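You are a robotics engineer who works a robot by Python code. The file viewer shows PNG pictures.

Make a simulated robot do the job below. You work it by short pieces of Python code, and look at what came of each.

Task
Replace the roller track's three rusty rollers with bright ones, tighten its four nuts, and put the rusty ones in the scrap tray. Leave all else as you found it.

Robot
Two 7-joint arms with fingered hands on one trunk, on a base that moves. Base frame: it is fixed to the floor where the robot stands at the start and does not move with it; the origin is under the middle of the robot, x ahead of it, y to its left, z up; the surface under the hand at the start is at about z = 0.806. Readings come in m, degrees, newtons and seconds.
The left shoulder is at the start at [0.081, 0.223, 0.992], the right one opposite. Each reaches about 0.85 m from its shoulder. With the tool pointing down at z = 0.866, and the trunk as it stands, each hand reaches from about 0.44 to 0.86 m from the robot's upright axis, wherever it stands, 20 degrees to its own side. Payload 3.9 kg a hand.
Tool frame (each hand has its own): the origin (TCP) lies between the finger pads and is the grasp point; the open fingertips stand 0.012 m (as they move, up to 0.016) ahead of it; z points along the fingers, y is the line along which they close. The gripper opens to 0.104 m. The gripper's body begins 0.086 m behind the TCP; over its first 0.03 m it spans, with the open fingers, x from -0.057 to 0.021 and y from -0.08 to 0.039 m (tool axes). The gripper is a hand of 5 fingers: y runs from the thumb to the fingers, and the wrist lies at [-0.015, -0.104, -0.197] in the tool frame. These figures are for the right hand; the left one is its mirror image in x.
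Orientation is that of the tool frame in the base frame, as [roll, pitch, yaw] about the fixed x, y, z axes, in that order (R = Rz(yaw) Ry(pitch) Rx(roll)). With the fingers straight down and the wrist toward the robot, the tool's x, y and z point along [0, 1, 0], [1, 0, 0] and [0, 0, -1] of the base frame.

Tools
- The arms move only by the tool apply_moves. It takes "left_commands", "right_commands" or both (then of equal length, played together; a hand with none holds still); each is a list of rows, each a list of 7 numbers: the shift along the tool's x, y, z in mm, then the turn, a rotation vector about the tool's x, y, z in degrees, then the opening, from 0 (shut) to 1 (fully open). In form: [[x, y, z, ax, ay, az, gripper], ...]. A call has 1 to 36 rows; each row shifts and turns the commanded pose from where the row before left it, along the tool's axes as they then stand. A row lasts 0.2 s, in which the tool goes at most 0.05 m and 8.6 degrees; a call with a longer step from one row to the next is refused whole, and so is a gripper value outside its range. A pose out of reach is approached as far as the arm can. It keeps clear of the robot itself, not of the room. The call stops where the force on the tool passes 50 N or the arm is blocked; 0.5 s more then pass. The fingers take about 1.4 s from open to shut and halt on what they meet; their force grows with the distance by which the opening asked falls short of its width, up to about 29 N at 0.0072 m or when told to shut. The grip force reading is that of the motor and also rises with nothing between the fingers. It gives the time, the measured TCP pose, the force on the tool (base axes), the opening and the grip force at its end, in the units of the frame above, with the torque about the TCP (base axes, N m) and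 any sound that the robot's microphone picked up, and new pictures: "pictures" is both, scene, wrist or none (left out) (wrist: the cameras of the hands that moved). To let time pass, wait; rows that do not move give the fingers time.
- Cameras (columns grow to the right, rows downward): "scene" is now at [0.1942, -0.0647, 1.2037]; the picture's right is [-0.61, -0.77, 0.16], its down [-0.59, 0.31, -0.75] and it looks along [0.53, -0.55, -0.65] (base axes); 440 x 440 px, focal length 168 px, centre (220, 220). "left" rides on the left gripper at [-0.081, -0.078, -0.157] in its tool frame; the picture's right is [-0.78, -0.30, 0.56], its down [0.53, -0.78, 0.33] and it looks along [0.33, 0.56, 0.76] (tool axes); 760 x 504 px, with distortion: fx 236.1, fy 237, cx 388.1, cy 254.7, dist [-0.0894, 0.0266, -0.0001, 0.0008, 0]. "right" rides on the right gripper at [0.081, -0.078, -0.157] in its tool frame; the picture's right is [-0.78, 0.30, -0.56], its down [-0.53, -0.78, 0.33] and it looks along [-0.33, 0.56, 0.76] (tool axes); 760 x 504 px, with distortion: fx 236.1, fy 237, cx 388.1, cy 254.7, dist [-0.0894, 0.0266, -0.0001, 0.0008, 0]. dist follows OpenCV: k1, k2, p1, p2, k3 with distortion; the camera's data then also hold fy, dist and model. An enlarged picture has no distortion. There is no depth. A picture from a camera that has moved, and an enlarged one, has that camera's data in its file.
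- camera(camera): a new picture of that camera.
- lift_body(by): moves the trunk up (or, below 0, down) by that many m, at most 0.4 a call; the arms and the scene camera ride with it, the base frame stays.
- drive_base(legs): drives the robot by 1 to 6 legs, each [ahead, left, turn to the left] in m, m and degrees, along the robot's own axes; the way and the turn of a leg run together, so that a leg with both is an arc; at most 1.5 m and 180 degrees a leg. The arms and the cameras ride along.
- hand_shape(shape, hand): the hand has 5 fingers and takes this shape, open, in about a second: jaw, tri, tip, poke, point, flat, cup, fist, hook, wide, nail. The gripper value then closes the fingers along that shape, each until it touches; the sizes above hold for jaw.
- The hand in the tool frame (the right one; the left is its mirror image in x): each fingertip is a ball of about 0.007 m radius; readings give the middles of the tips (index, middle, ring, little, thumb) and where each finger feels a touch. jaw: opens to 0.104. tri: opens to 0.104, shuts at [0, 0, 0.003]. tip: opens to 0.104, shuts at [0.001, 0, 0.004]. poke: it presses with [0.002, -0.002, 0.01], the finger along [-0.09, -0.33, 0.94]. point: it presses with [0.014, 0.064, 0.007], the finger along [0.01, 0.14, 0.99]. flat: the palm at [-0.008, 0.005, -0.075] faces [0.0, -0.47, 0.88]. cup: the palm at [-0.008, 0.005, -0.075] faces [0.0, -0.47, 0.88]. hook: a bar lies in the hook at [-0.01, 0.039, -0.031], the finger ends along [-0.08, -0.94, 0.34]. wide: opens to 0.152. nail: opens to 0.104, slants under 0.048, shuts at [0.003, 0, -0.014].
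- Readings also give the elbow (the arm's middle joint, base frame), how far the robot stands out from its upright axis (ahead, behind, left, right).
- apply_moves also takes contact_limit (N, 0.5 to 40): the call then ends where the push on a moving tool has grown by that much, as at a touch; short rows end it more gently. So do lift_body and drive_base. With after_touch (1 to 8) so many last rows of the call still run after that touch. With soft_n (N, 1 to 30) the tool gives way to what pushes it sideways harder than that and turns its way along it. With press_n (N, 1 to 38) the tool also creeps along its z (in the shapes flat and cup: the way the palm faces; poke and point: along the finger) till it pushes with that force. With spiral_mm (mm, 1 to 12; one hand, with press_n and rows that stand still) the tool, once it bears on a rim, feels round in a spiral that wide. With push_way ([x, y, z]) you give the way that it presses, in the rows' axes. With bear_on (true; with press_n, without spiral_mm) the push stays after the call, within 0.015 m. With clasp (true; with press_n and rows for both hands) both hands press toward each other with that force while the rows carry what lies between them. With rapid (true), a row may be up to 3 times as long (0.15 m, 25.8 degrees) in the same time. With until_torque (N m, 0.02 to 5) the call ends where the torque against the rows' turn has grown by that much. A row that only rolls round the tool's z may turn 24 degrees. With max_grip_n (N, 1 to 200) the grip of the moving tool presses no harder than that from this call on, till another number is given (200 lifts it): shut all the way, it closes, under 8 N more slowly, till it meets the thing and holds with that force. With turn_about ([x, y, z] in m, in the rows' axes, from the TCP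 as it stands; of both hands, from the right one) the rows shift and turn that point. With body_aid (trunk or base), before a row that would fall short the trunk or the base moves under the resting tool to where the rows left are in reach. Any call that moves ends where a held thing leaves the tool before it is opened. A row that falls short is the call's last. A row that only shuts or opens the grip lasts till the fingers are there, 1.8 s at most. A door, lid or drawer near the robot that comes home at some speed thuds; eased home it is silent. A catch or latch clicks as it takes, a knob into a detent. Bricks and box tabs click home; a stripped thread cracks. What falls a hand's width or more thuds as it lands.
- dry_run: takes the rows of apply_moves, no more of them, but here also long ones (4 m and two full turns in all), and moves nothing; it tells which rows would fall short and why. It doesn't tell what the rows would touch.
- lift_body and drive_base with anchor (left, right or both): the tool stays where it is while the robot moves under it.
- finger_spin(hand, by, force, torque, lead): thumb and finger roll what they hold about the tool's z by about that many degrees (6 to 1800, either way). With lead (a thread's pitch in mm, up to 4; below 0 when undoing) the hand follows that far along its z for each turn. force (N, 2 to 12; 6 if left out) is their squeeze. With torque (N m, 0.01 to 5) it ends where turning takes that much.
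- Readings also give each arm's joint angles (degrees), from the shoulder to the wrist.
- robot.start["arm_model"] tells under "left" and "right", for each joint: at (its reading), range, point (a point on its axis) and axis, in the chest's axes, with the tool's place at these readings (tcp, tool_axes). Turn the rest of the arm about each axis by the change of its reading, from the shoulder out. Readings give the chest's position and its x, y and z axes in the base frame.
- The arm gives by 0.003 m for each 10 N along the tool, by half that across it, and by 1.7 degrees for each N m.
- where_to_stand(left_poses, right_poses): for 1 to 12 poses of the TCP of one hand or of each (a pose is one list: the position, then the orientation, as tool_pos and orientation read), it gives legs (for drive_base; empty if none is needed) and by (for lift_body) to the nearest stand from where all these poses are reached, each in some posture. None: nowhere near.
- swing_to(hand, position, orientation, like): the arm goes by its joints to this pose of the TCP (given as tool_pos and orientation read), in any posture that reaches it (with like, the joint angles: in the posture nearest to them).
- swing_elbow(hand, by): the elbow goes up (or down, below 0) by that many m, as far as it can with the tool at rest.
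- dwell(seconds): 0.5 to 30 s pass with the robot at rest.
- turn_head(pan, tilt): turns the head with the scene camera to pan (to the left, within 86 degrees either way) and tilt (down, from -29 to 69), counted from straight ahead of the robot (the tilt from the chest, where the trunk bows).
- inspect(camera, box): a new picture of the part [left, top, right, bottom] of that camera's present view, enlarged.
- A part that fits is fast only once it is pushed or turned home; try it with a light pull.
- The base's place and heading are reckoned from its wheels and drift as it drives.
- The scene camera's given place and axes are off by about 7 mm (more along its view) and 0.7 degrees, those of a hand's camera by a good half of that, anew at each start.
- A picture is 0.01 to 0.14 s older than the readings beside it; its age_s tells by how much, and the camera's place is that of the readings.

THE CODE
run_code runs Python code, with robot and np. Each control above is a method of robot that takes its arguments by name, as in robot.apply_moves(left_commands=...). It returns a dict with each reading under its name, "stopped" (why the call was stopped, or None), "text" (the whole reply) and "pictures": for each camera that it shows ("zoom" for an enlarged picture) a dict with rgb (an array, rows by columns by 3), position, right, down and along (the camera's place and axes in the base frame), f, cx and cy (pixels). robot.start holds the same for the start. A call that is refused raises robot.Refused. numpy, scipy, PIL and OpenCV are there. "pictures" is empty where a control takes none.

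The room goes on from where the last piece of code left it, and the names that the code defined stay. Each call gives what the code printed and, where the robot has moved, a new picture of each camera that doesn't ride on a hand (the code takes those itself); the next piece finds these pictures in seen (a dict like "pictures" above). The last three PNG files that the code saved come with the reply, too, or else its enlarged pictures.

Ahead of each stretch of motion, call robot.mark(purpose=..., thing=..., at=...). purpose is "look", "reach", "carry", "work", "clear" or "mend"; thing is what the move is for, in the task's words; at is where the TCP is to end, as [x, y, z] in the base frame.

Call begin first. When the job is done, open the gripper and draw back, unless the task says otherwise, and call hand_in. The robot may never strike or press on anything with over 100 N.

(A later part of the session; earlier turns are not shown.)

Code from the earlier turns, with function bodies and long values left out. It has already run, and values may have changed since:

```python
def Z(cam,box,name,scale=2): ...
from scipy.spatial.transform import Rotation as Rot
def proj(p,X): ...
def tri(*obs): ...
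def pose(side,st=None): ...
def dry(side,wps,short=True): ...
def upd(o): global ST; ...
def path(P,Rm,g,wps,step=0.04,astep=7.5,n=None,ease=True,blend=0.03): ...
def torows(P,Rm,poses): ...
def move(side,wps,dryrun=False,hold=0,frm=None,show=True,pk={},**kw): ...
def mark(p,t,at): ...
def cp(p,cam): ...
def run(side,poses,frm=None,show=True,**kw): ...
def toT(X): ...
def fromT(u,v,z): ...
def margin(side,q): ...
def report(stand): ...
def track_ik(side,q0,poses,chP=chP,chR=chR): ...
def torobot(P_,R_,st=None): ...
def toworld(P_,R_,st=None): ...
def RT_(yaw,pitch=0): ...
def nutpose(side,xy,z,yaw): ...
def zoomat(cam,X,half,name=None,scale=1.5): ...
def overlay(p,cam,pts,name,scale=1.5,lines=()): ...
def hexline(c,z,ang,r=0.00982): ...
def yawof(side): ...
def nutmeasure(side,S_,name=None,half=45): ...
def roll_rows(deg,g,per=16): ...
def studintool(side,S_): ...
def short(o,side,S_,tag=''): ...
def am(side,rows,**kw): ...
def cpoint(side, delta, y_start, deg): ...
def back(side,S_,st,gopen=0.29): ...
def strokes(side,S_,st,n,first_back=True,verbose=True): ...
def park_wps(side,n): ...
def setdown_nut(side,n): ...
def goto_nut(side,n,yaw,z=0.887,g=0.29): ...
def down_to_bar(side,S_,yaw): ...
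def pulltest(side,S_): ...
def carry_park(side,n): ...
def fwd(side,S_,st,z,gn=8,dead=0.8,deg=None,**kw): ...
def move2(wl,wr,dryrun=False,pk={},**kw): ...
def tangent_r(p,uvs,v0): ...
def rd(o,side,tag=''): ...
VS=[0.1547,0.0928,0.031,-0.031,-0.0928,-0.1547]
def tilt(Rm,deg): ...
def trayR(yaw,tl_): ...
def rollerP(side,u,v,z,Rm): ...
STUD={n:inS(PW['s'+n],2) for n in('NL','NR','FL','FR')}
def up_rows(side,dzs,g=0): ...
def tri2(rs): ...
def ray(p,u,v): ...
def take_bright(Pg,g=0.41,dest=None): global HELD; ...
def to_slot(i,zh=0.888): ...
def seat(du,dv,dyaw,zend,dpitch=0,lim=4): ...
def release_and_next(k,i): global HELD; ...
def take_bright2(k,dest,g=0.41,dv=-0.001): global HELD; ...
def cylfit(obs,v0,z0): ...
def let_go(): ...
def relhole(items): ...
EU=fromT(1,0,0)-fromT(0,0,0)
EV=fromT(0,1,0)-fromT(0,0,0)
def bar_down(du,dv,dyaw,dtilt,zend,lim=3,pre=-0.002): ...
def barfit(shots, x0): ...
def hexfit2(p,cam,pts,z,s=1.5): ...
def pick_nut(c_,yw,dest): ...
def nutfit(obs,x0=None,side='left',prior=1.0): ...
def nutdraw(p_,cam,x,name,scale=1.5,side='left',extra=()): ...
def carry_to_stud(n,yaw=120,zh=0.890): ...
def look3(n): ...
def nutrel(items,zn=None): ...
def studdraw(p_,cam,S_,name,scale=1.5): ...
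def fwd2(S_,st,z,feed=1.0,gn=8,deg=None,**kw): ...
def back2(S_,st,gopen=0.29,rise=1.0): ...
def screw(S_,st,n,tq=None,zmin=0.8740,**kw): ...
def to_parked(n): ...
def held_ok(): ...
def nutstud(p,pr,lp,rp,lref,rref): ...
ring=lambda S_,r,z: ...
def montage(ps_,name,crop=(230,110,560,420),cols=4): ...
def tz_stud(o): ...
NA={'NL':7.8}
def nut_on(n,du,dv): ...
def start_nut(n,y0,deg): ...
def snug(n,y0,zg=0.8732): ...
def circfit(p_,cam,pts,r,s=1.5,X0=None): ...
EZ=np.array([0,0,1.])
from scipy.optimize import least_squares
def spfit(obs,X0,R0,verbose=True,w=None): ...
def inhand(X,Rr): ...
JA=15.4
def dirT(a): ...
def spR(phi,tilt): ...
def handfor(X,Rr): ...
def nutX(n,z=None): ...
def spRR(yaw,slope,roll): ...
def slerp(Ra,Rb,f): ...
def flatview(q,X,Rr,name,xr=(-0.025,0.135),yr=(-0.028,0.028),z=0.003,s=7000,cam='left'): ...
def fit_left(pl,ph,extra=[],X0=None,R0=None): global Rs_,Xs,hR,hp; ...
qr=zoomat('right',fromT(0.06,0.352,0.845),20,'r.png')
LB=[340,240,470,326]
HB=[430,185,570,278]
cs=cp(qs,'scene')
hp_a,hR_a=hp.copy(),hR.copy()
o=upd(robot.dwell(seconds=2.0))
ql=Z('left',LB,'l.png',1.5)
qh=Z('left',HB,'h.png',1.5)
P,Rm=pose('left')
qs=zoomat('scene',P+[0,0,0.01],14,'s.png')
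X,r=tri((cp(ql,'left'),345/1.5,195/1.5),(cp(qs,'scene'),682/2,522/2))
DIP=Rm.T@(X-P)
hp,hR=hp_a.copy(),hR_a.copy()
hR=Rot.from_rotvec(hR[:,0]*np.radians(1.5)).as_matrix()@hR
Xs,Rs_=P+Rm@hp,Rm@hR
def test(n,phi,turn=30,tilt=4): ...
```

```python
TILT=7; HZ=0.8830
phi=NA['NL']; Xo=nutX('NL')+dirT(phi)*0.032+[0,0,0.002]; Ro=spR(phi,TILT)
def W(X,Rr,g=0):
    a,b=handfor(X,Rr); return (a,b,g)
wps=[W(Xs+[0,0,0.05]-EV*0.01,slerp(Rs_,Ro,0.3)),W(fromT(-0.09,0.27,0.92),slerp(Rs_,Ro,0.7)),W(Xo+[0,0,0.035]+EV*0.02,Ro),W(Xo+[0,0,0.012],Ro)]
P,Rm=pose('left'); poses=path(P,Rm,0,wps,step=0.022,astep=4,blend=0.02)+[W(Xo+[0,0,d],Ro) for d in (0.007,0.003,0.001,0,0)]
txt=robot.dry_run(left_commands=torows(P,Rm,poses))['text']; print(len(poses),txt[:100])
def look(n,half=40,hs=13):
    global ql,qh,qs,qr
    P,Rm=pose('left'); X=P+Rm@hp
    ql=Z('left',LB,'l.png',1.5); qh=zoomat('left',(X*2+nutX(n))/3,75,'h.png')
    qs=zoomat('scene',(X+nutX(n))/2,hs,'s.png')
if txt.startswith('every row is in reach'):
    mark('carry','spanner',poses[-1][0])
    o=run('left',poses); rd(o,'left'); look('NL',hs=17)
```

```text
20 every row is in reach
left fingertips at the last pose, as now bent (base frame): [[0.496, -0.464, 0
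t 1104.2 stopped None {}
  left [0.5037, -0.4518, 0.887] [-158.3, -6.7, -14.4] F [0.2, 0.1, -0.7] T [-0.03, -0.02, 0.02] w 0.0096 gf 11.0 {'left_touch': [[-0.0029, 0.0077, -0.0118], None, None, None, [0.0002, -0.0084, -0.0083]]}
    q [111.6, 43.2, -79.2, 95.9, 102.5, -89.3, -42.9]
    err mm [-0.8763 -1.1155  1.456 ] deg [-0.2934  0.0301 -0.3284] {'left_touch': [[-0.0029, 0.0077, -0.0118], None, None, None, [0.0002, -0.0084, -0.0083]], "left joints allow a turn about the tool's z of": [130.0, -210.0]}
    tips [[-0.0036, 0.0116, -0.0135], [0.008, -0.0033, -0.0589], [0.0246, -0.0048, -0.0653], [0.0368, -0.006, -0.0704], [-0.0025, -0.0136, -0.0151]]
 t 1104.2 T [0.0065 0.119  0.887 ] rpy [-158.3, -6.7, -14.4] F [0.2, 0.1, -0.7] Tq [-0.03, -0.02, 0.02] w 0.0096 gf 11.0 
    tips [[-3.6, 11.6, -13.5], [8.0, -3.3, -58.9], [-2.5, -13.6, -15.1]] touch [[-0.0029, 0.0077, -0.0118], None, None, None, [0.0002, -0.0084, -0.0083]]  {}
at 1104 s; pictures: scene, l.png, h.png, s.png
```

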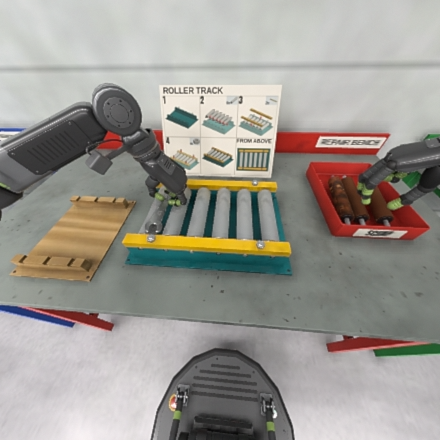

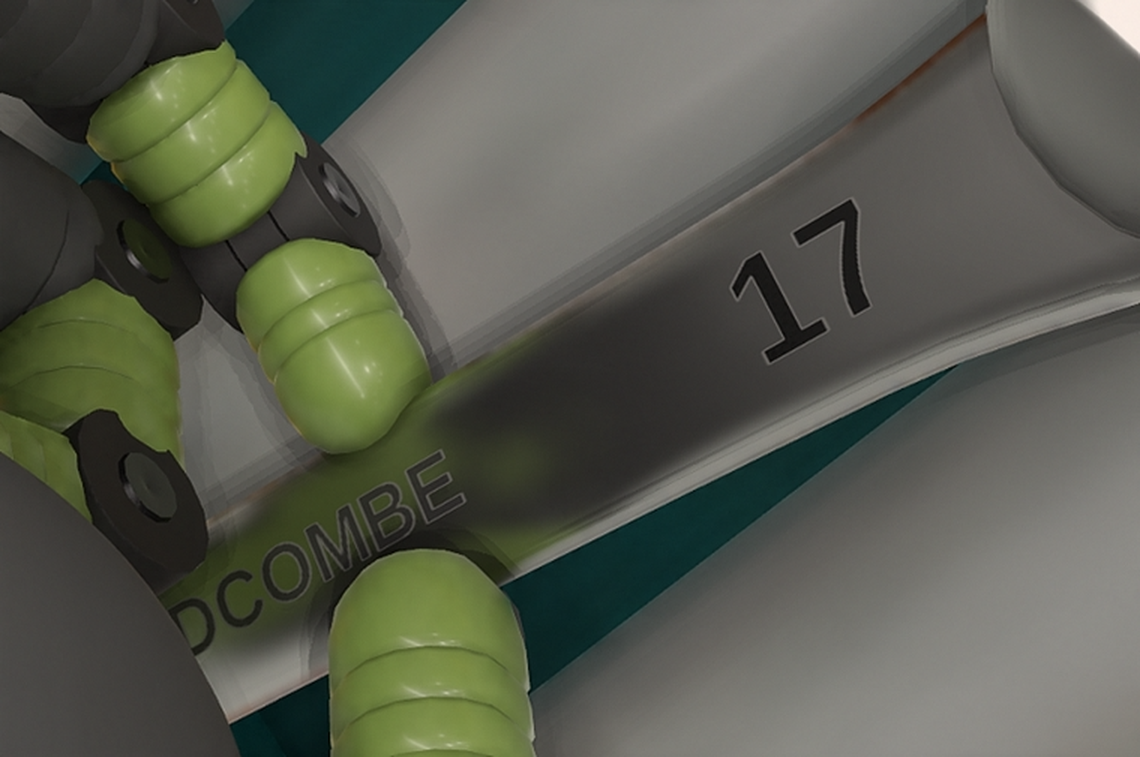

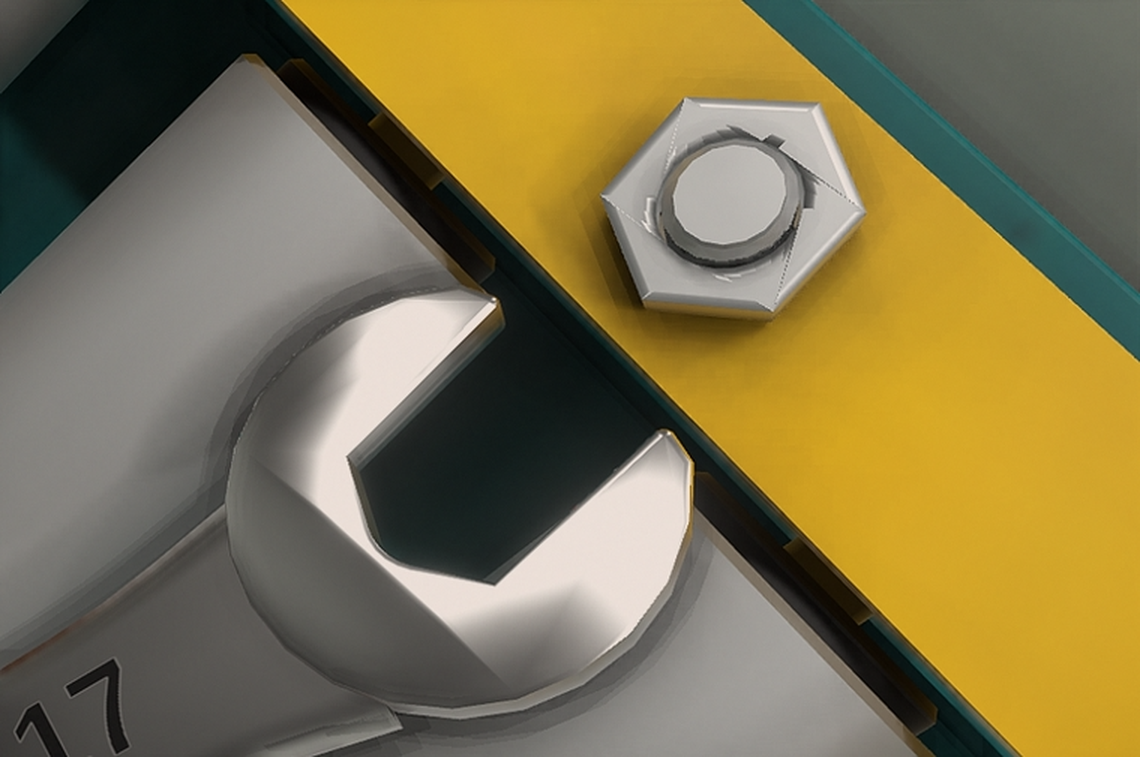

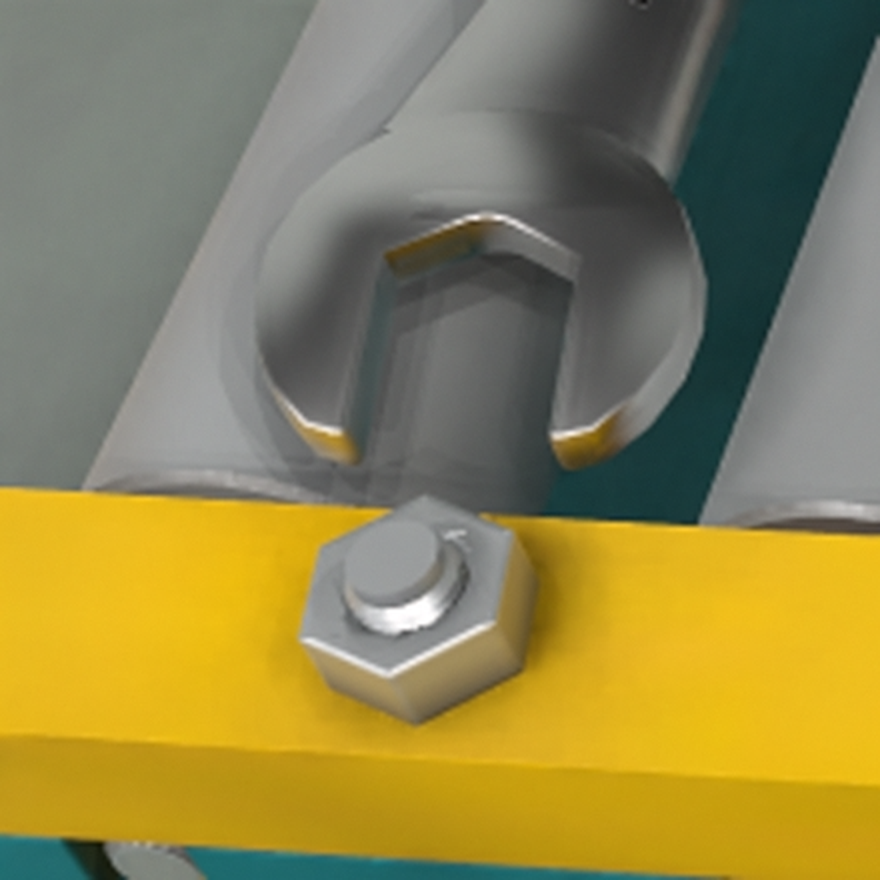

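```python
def nutfit(obs,n):
    """obs: list of (cam,scale,[6 corner pixels or None, CCW from above starting at any]) in same order"""
    def res(x):
        out=[]
        for c,s,pts in obs:
            for k,uv in enumerate(pts):
                if uv is None: continue
                X=np.r_[x[:3]]+x[4]*dirT(x[3]+60*k); d=np.linalg.norm(X-np.array(c['position']))
                out+=list((proj(c,X)[0]-np.array(uv)/s)*d/c['f']*1000)
        if len(obs)==1: out.append((x[2]-0.886)*1e4)
        return np.array(out)
    best=None
    for a0 in range(0,360,60):
        r=least_squares(res,np.r_[STUD[n][:2],0.886,a0+NA[n],0.0098],x_scale=[.001]*3+[1,.001],bounds=([-9,-9,-9,-720,0.005],[9,9,9,720,0.02]))
        if best is None or r.cost<best.cost: best=r
    x=best.x; print('nut',toT(x[:3]),'ang',round(x[3]%360,1),'mod',round(x[3]%60,1),'r',round(x[4]*1000,2),'rms',np.sqrt(np.mean(best.fun**2)).round(2)); return x[:3],x[3]
def rel(NX,ph):
    j=Rs_@np.array([np.cos(np.radians(JA)),np.sin(np.radians(JA)),0]); k=np.cross(Rs_[:,2],j); d=Xs-NX
    print('jaw ang',round(np.degrees(np.arctan2(j@EV,j@EU))%360,1),'tilt',round(np.degrees(np.arcsin(j[2])),1),'roll',round(np.degrees(np.arcsin(k[2])),1),'| JC from nut: along',round(d@dirT(ph)*1000,1),'across',round(d@dirT(ph+90)*1000,1),'below nut top',round(-d[2]*1000,1))
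cs=cp(qs,'scene'); ch=cp(qh,'left')
fit_left({'O':(288,574),'Etop':(441,448),'Ebot':(467,502),'1top':(751,254),'7cor':(853,198),'7bot':(863,311)},{'7cor':(115,659),'tipA':(499,301),'inA':(349,457),'inB':(496,583),'tipB':(662,430)},
  [(cs,2,'tipA',(551,438)),(cs,2,'inA',(578,258)),(cs,2,'inB',(386,256)),(cs,2,'tipB',(344,432))])
NX,ph=nutfit([(ch,1.5,[(643,307),(774,312),(866,211),(820,102),(686,97),(601,195)]),(cs,2,[(425,495),(321,545),(300,640),(391,675),(499,625),(515,535)])],'NL')
rel(NX,ph)
```

```text
res mm [-0.21 -0.21  0.16  0.06 -0.19 -0.05  0.6   0.03  0.32 -0.08  0.26 -0.22  0.34 -0.26 -0.57  0.25 -0.37 -0.1  -0.16 -0.13 -0.17  0.26  0.2  -0.19
 -0.08 -0.29 -0.42  0.01 -0.17  0.21]
JC [-0.0782  0.1281  0.8831] in hand [-85.0799  -1.4932  -5.9569] roll 12.9 axis [ 0.999  0.023 -0.044] shank mid at grip [ 0.0799 -1.9906 -9.1233]
nut [-0.109   0.1237  0.8848] ang 10.0 mod 10.0 r 9.92 rms 0.3
jaw ang 6.6 tilt 10.6 roll 6.4 | JC from nut: along 31.1 across -1.0 below nut top 1.6
at 1104 s; pictures: none, as the robot has not moved
```

```python
def tgt(NX,ph,along,below,tilt=5,dphi=0,g=0,across=0):
    return W(NX+dirT(ph)*along/1000+dirT(ph+90)*across/1000-[0,0,below/1000],spR(ph+dphi,tilt),g)
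ph=9.3
mark('work','nut',tgt(NX,ph,0,3.0)[0])
o=move('left',[tgt(NX,ph,23,2.0)],pk=dict(n=5),hold=1,show=False,contact_limit=5); rd(o,'left'); look('NL',hs=15)
```

```text
t 1105.6 T [-0.0001  0.123   0.8813] rpy [-165.7, -2.7, -12.1] F [0.7, 1.0, -1.9] Tq [0.0, -0.01, -0.02] w 0.0096 gf 10.7 
    tips [[-3.6, 11.6, -13.5], [8.0, -3.3, -58.9], [-2.5, -13.6, -15.1]] touch [[-0.0034, 0.0079, -0.012], None, None, None, [-0.0002, -0.0088, -0.0086]]  {}
at 1106 s; pictures: scene, l.png, h.png, s.png
```

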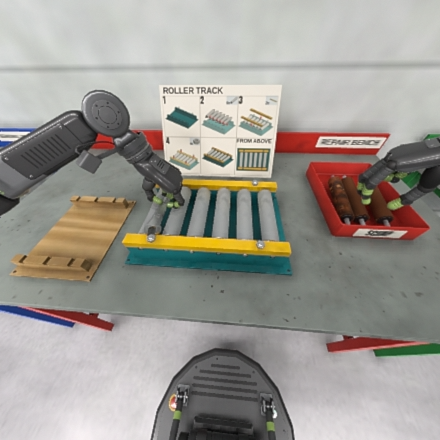

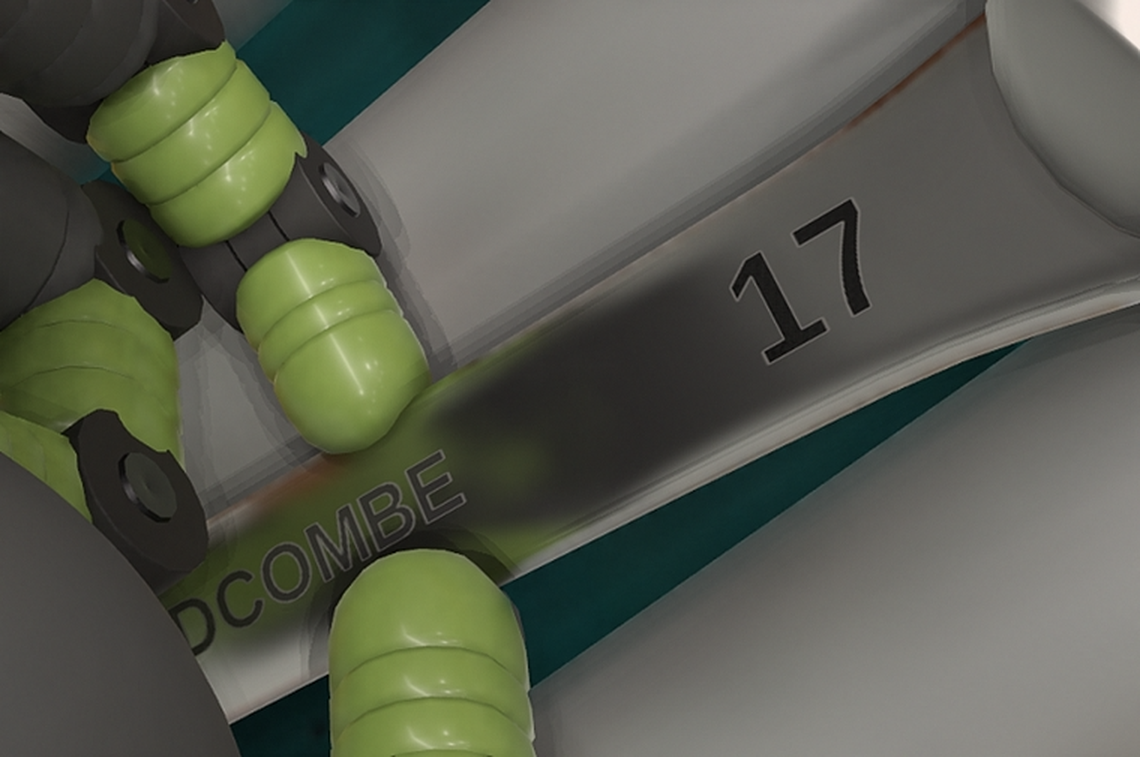

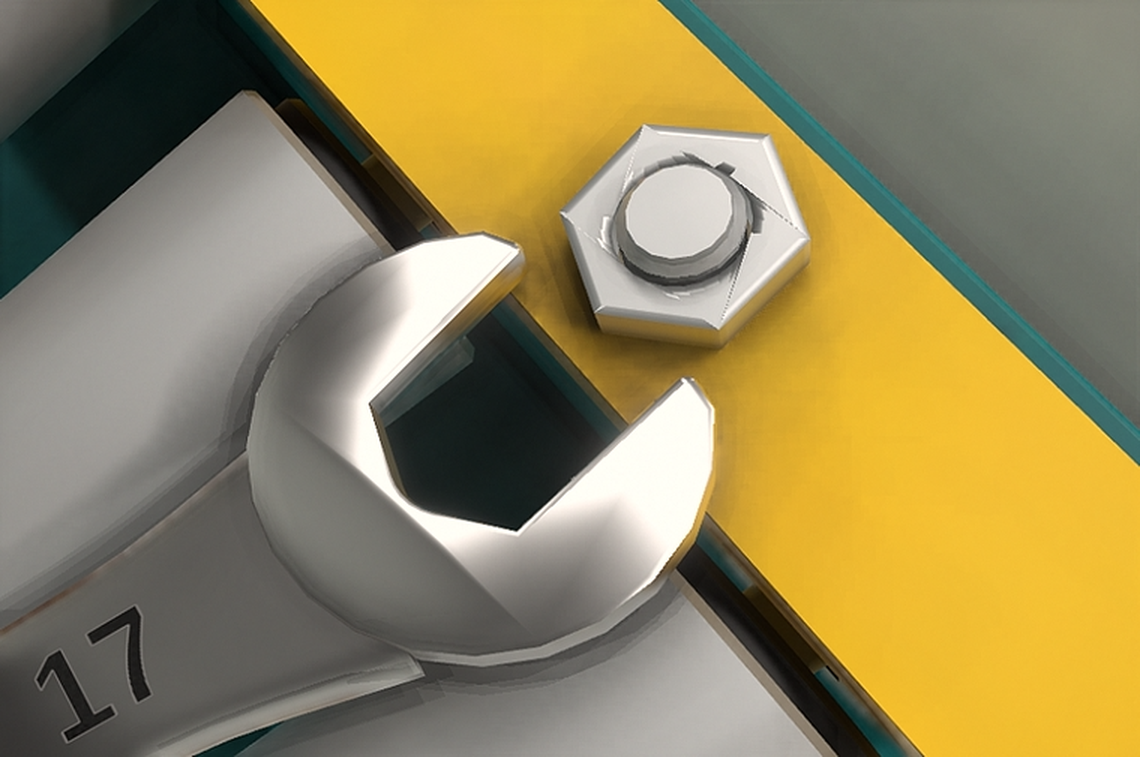

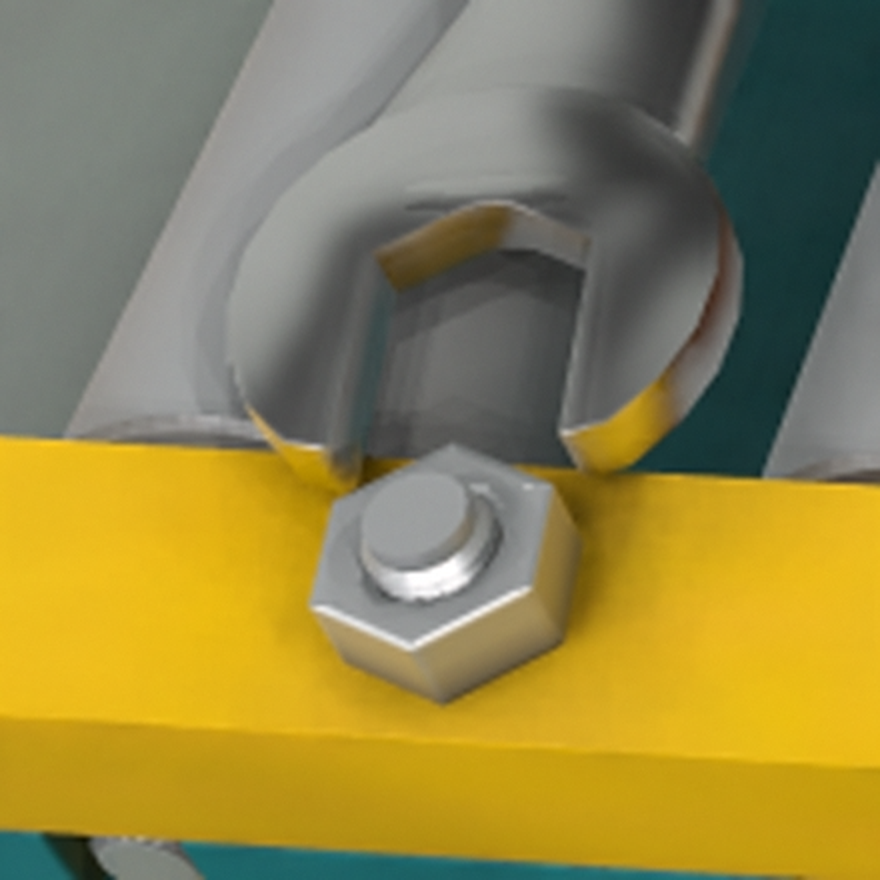

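```python
cs=cp(qs,'scene'); ch=cp(qh,'left')
fit_left({'O':(288,574),'Etop':(441,448),'Ebot':(467,502),'1top':(751,254),'7cor':(853,198),'7bot':(863,311)},{'7cor':(137,605),'tipA':(523,250),'inA':(371,403),'inB':(518,532),'tipB':(686,378)},
  [(cs,2,'tipA',(561,433)),(cs,2,'inA',(589,241)),(cs,2,'inB',(377,256)),(cs,2,'tipB',(326,449))])
NX,ph=nutfit([(ch,1.5,[(595,314),(720,331),(810,237),(772,134),(643,124),(559,213)]),(cs,2,[(452,444),(332,503),(310,606),(412,650),(531,591),(553,485)])],'NL')
rel(NX,ph)
```

```text
res mm [-0.01 -0.29  0.13  0.09 -0.24 -0.02  0.32  0.15  0.01  0.04 -0.07 -0.04 -0.02  0.07 -0.78 -0.22 -0.6   0.01 -0.29 -0.1  -0.22  0.14 -0.18  0.32
 -0.11  0.07 -0.71  0.44 -0.41  0.38]
JC [-0.0869  0.1277  0.8837] in hand [-86.7037   0.2774  -6.7959] roll 13.2 axis [ 0.999  0.033 -0.02 ] shank mid at grip [ 0.0924  0.7305 -7.9643]
nut [-0.1096  0.1234  0.8855] ang 9.8 mod 9.8 r 9.83 rms 0.33
jaw ang 8.9 tilt 3.5 roll 0.3 | JC from nut: along 23.1 across 0.3 below nut top 1.8
at 1106 s; pictures: none, as the robot has not moved
```

```python
P,Rm=pose('left'); d=-dirT(9.6)*0.0228-dirT(99.6)*0.0003-EZ*0.0011
o=run('left',[(P+d*f,Rm,0) for f in (0.1,0.27,0.46,0.65,0.82,0.94,1,1)],show=False,contact_limit=4); rd(o,'left'); look('NL',hs=13)
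```

```text
t 1107.4 T [-0.0233  0.1183  0.879 ] rpy [-165.6, -2.8, -12.1] F [2.8, -0.9, -0.9] Tq [0.02, 0.0, -0.02] w 0.0102 gf 10.9 
    tips [[-2.8, 12.0, -14.3], [8.0, -3.3, -58.9], [-2.4, -14.6, -15.0]] touch [[-0.0033, 0.0079, -0.0118], None, None, None, [-0.0007, -0.0088, -0.0074]]  {}
at 1107 s; pictures: scene, l.png, h.png, s.png
```

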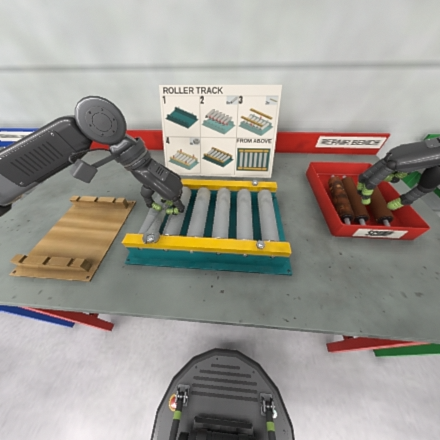

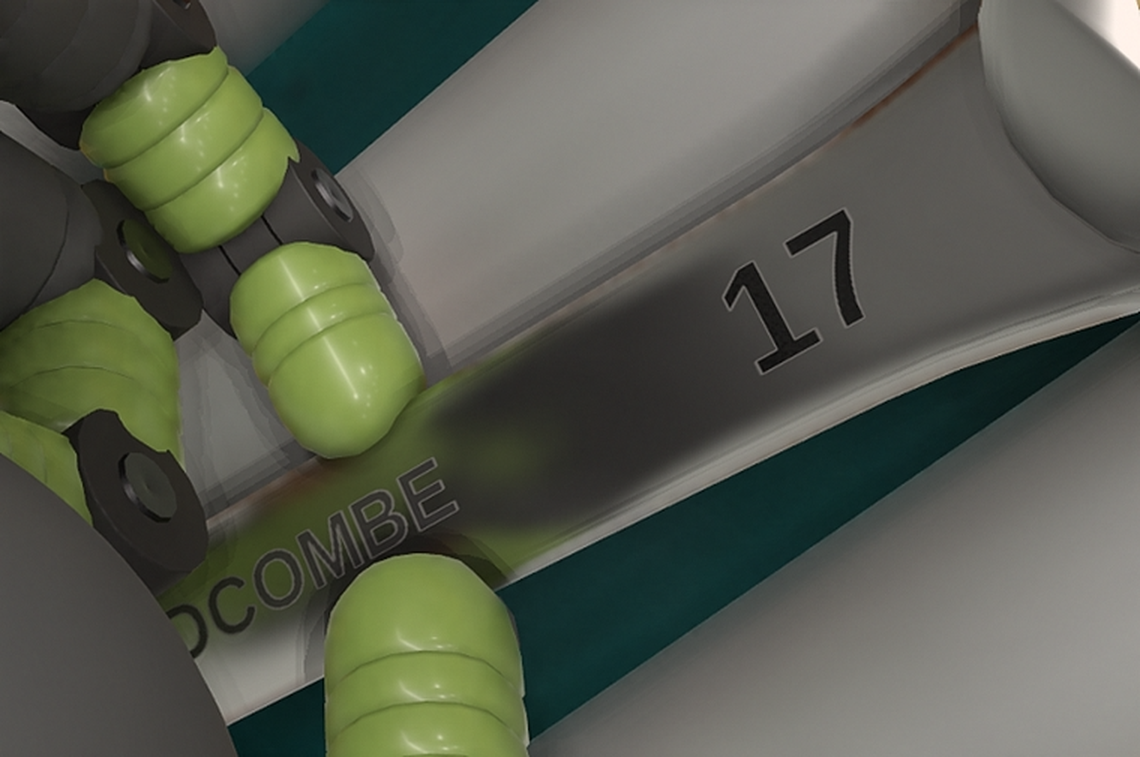

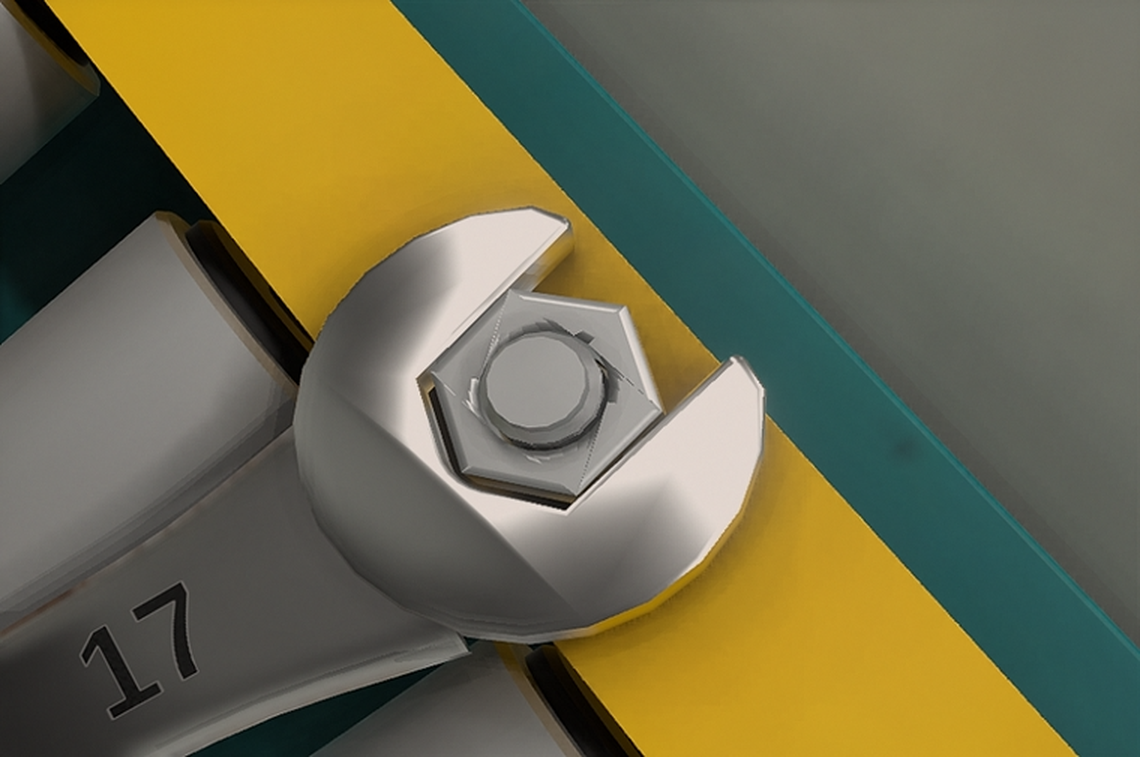

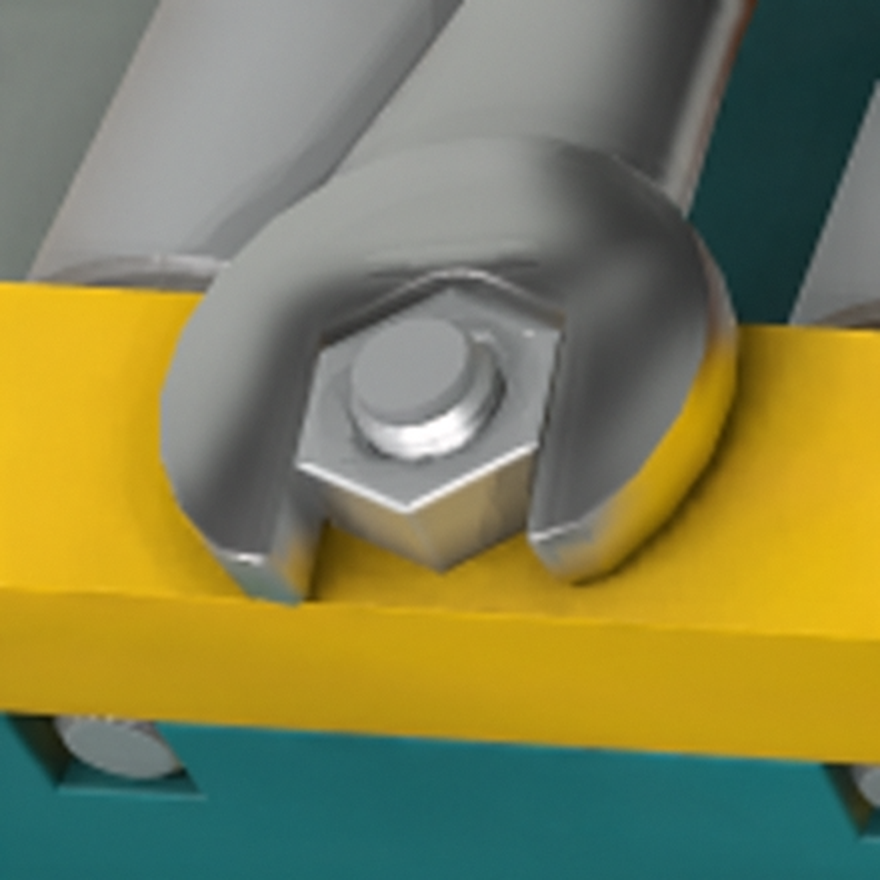

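```python
def arc(C,angs,g=0,frm=None):
    P,Rm=frm or pose('left'); out=[]
    for a in angs:
        Q=Rot.from_euler('z',-a,degrees=True).as_matrix(); out.append((C+Q@(P-C),Q@Rm,g))
    return out
def nuttq(o,C,tag=''):
    P,Rm=pose('left'); F=np.array(o.get('left_mean force',o['left_contact_force'])); T=np.array(o['left_torque']); r=P-C
    print(tag,'hand angle',round(np.degrees(np.arctan2(r@EV,r@EU)),1),'yaw',round(yawof('left'),1),'torque about nut',round(np.cross(r,F)[2]+T[2],2),'radial F',round(F[:2]@r[:2]/np.linalg.norm(r[:2]),1),'Fz',F[2])
nuttq(o,NX,'start')
o=run('left',arc(NX,np.arange(1.5,25,1.5)),show=False,contact_limit=9); rd(o,'left'); nuttq(o,NX); look('NL',hs=13)
```

```text
start hand angle -3.4 yaw -4.4 torque about nut -0.05 radial F 2.9 Fz -0.9
 t 1111.1 T [-0.0311  0.0845  0.8797] rpy [-165.4, -2.5, -35.7] F [5.5, 4.6, -1.7] Tq [-0.01, 0.01, -0.01] w 0.01 gf 10.6 
    tips [[-2.4, 11.2, -14.4], [8.0, -3.3, -58.9], [-2.7, -14.6, -15.0]] touch [[-0.004, 0.0065, -0.0119], None, None, None, [0.0005, -0.0103, -0.0067]]  {}
 hand angle -26.4 yaw -28.0 torque about nut 0.59 radial F 2.0 Fz -1.7
at 1111 s; pictures: scene, l.png, h.png, s.png
```

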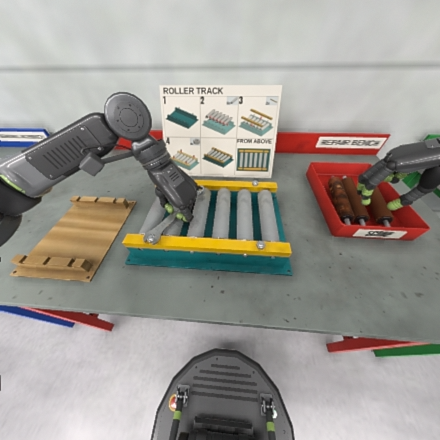

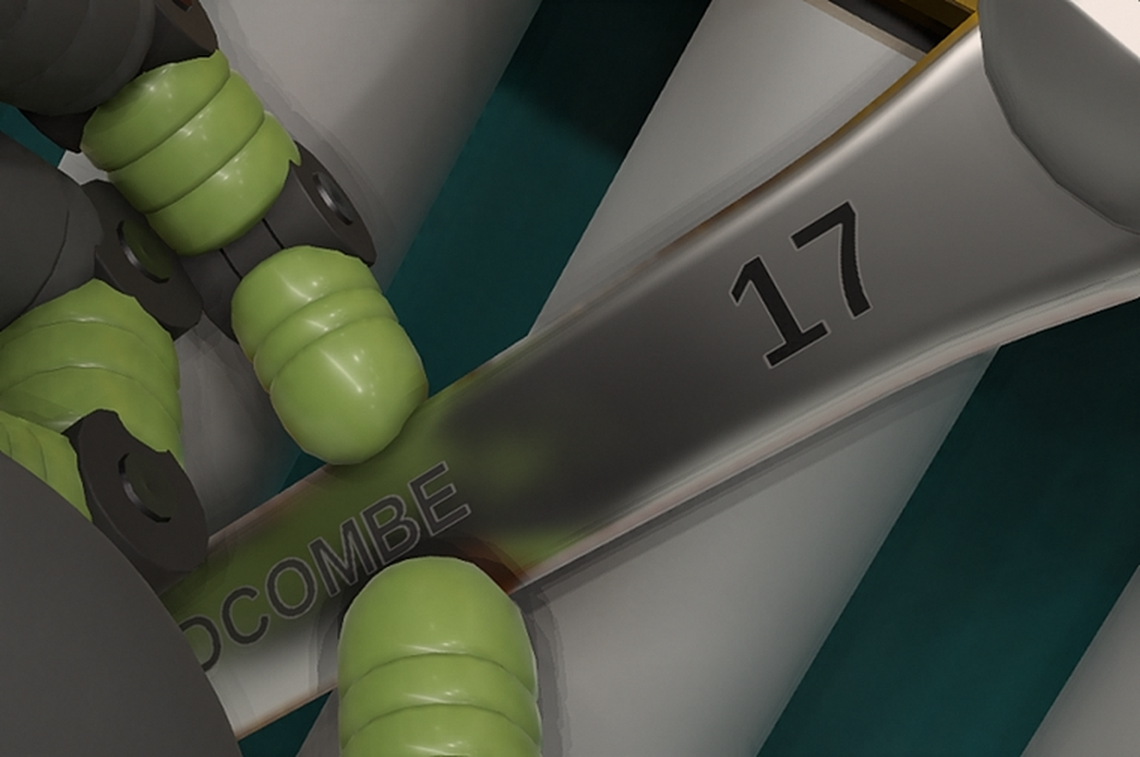

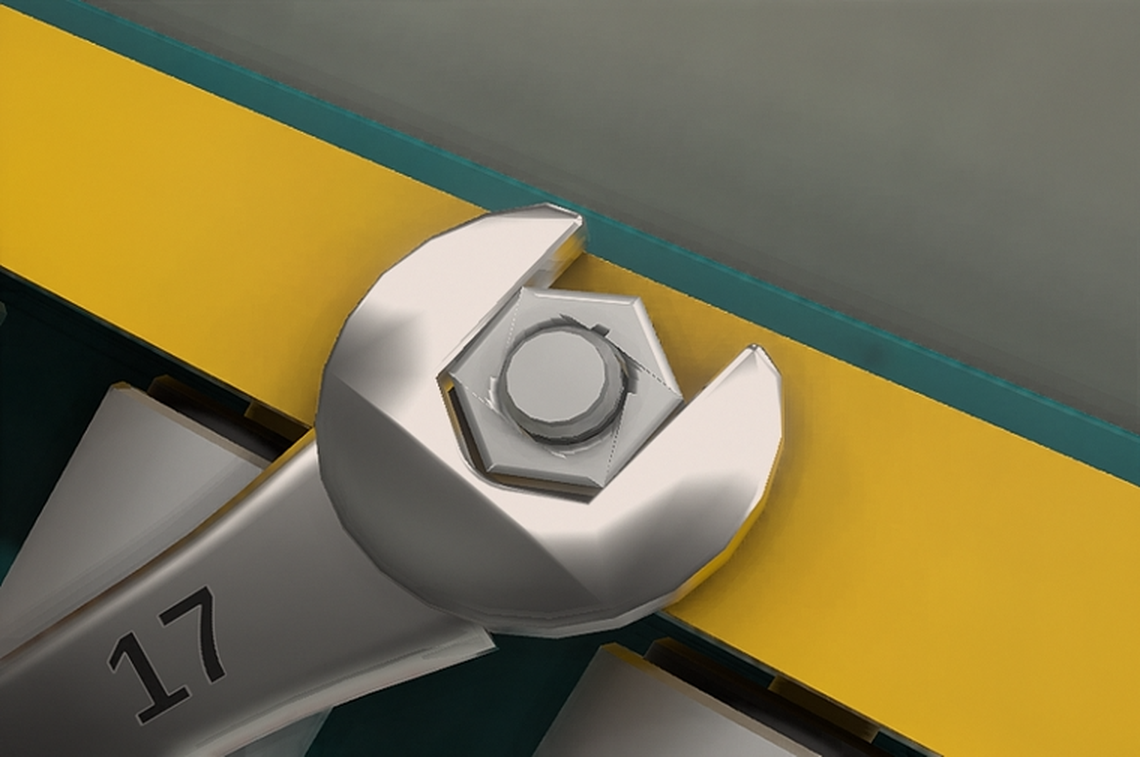

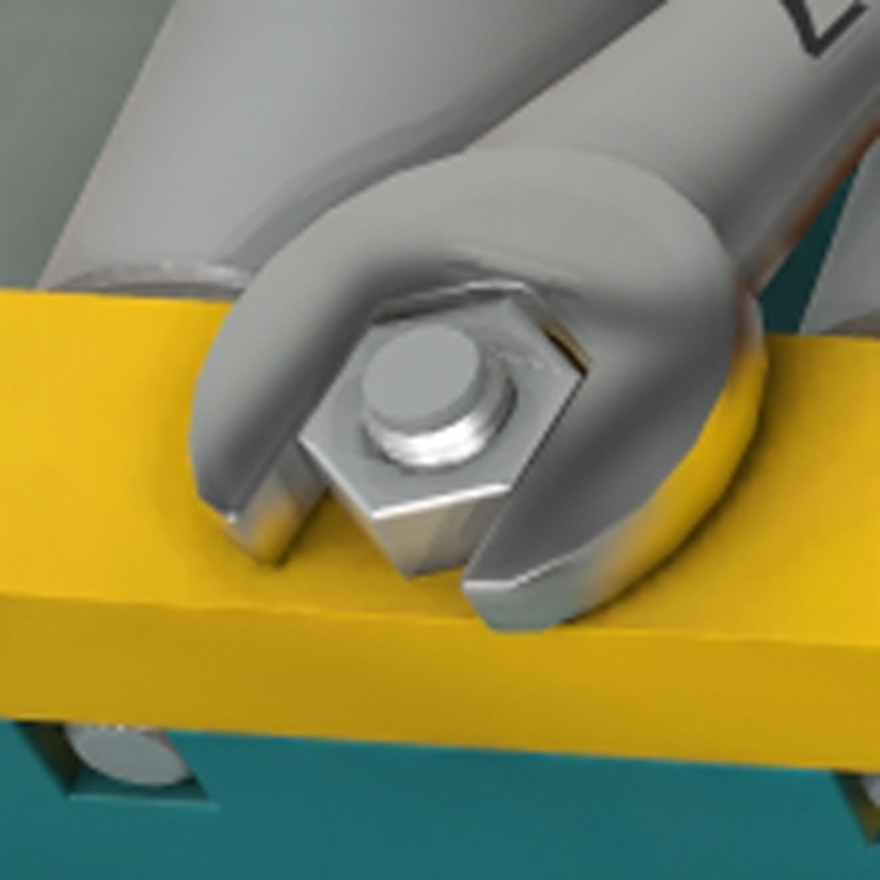

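```python
def arc2(C,angs,dtilt=0,g=0,nt=6):
    P,Rm=pose('left'); out=[]; j=(Rm@hR)@np.array([np.cos(np.radians(JA)),np.sin(np.radians(JA)),0]); ax=np.cross(j,EZ); ax/=np.linalg.norm(ax)
    for i,a in enumerate(angs):
        Q=Rot.from_euler('z',-a,degrees=True).as_matrix()@Rot.from_rotvec(ax*np.radians(dtilt*min(1,(i+1)/nt))).as_matrix(); out.append((C+Q@(P-C),Q@Rm,g))
    return out
CN=NX-[0,0,0.003]
poses=arc2(CN,np.arange(2,27,2),dtilt=2); poses+=[poses[-1]]*2
mark('work','nut',poses[-1][0])
o=run('left',poses,show=False,contact_limit=11); rd(o,'left'); nuttq(o,NX); look('NL',hs=13)
```

```text
t 1114.5 T [-0.0534  0.0568  0.8815] rpy [-164.9, -4.6, -61.8] F [12.69, 5.15, -2.01] Tq [-0.04, 0.08, 0.02] w 0.0085 gf 11.0 
    tips [[-3.1, 10.8, -12.9], [8.0, -3.3, -58.9], [-3.8, -15.9, -12.8]] touch [[-0.0019, 0.0052, -0.0109], None, None, None, [0.0004, -0.012, -0.0054]]  {}
 hand angle -49.9 yaw -54.1 torque about nut 1.19 radial F 2.4 Fz -2.01
at 1115 s; pictures: scene, l.png, h.png, s.png
```

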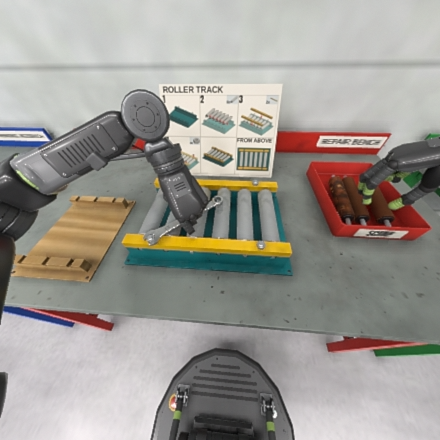

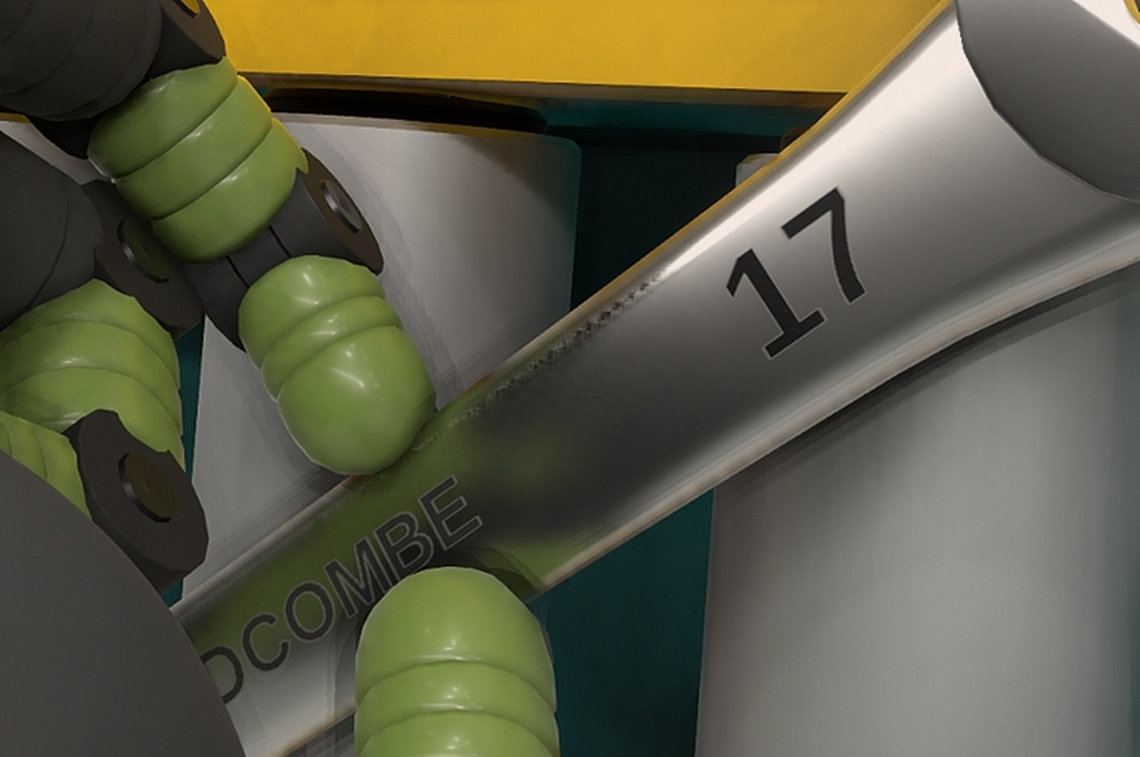

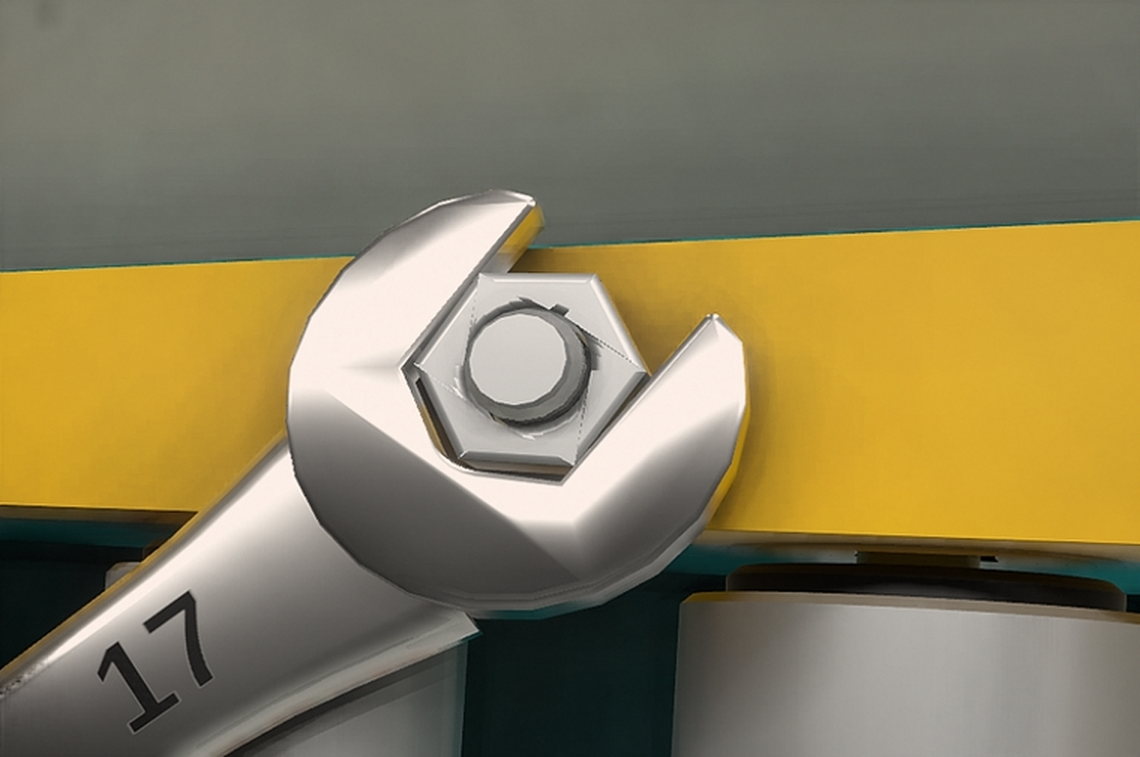

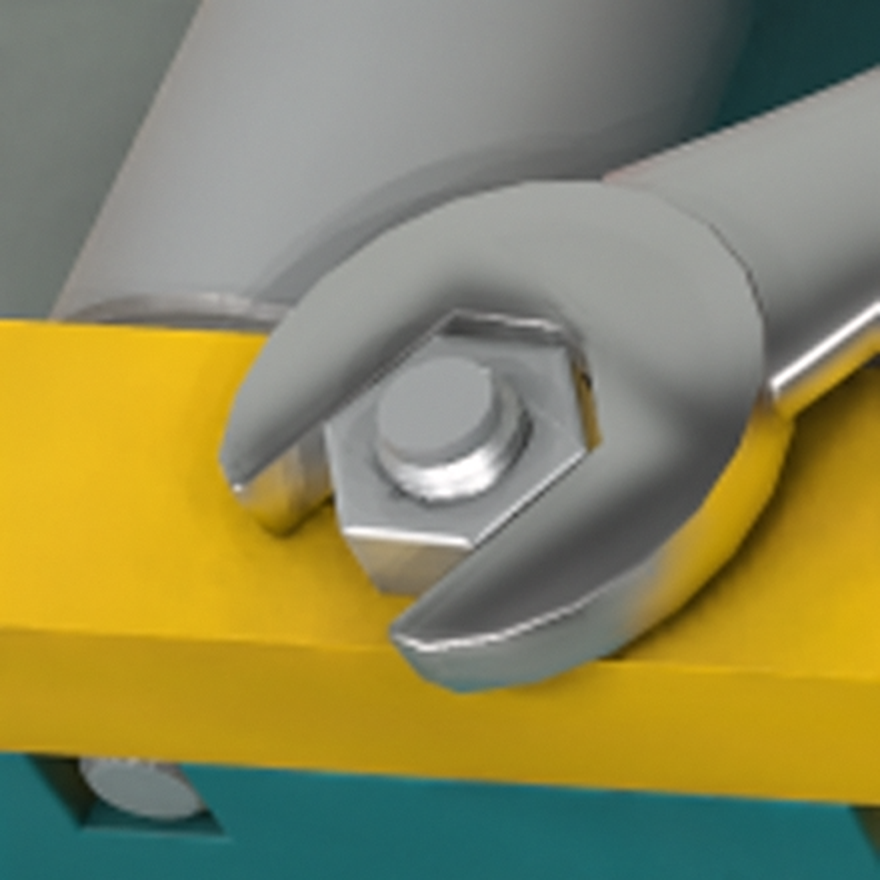

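```python
cs=cp(qs,'scene'); ch=cp(qh,'left')
_,a=nutfit([(ch,1.5,[(458,461),(573,466),(649,373),(596,274),(479,273),(413,365)]),(cs,2,[(566,343),(440,335),(325,428),(343,531),(472,546),(588,448)])],'NL')
poses=arc2(CN,np.arange(2,21,2),dtilt=0.5); poses+=[poses[-1]]*3
o=run('left',poses,show=False,contact_limit=11); rd(o,'left'); nuttq(o,NX); look('NL',hs=13)
```

```text
nut [-0.1084  0.1238  0.8844] ang 327.3 mod 27.3 r 9.88 rms 0.16
 t 1116.4 T [-0.0654  0.048   0.8837] rpy [-164.8, -5.2, -72.9] F [8.6, 3.0, -0.6] Tq [-0.01, 0.13, 0.0] w 0.0063 gf 11.3 
    tips [[-5.7, 4.6, -16.7], [8.0, -3.3, -58.9], [-3.8, -15.9, -12.8]] touch [[-0.0082, 0.0034, -0.01], None, None, None, [-0.0003, -0.0107, -0.005]] stopped in row 8 (left hand): the held thing left the tool; the commanded pose is now the  {}
 hand angle -59.6 yaw -65.2 torque about nut 0.8 radial F 0.5 Fz -0.6
at 1116 s; pictures: scene, l.png, h.png, s.png
```

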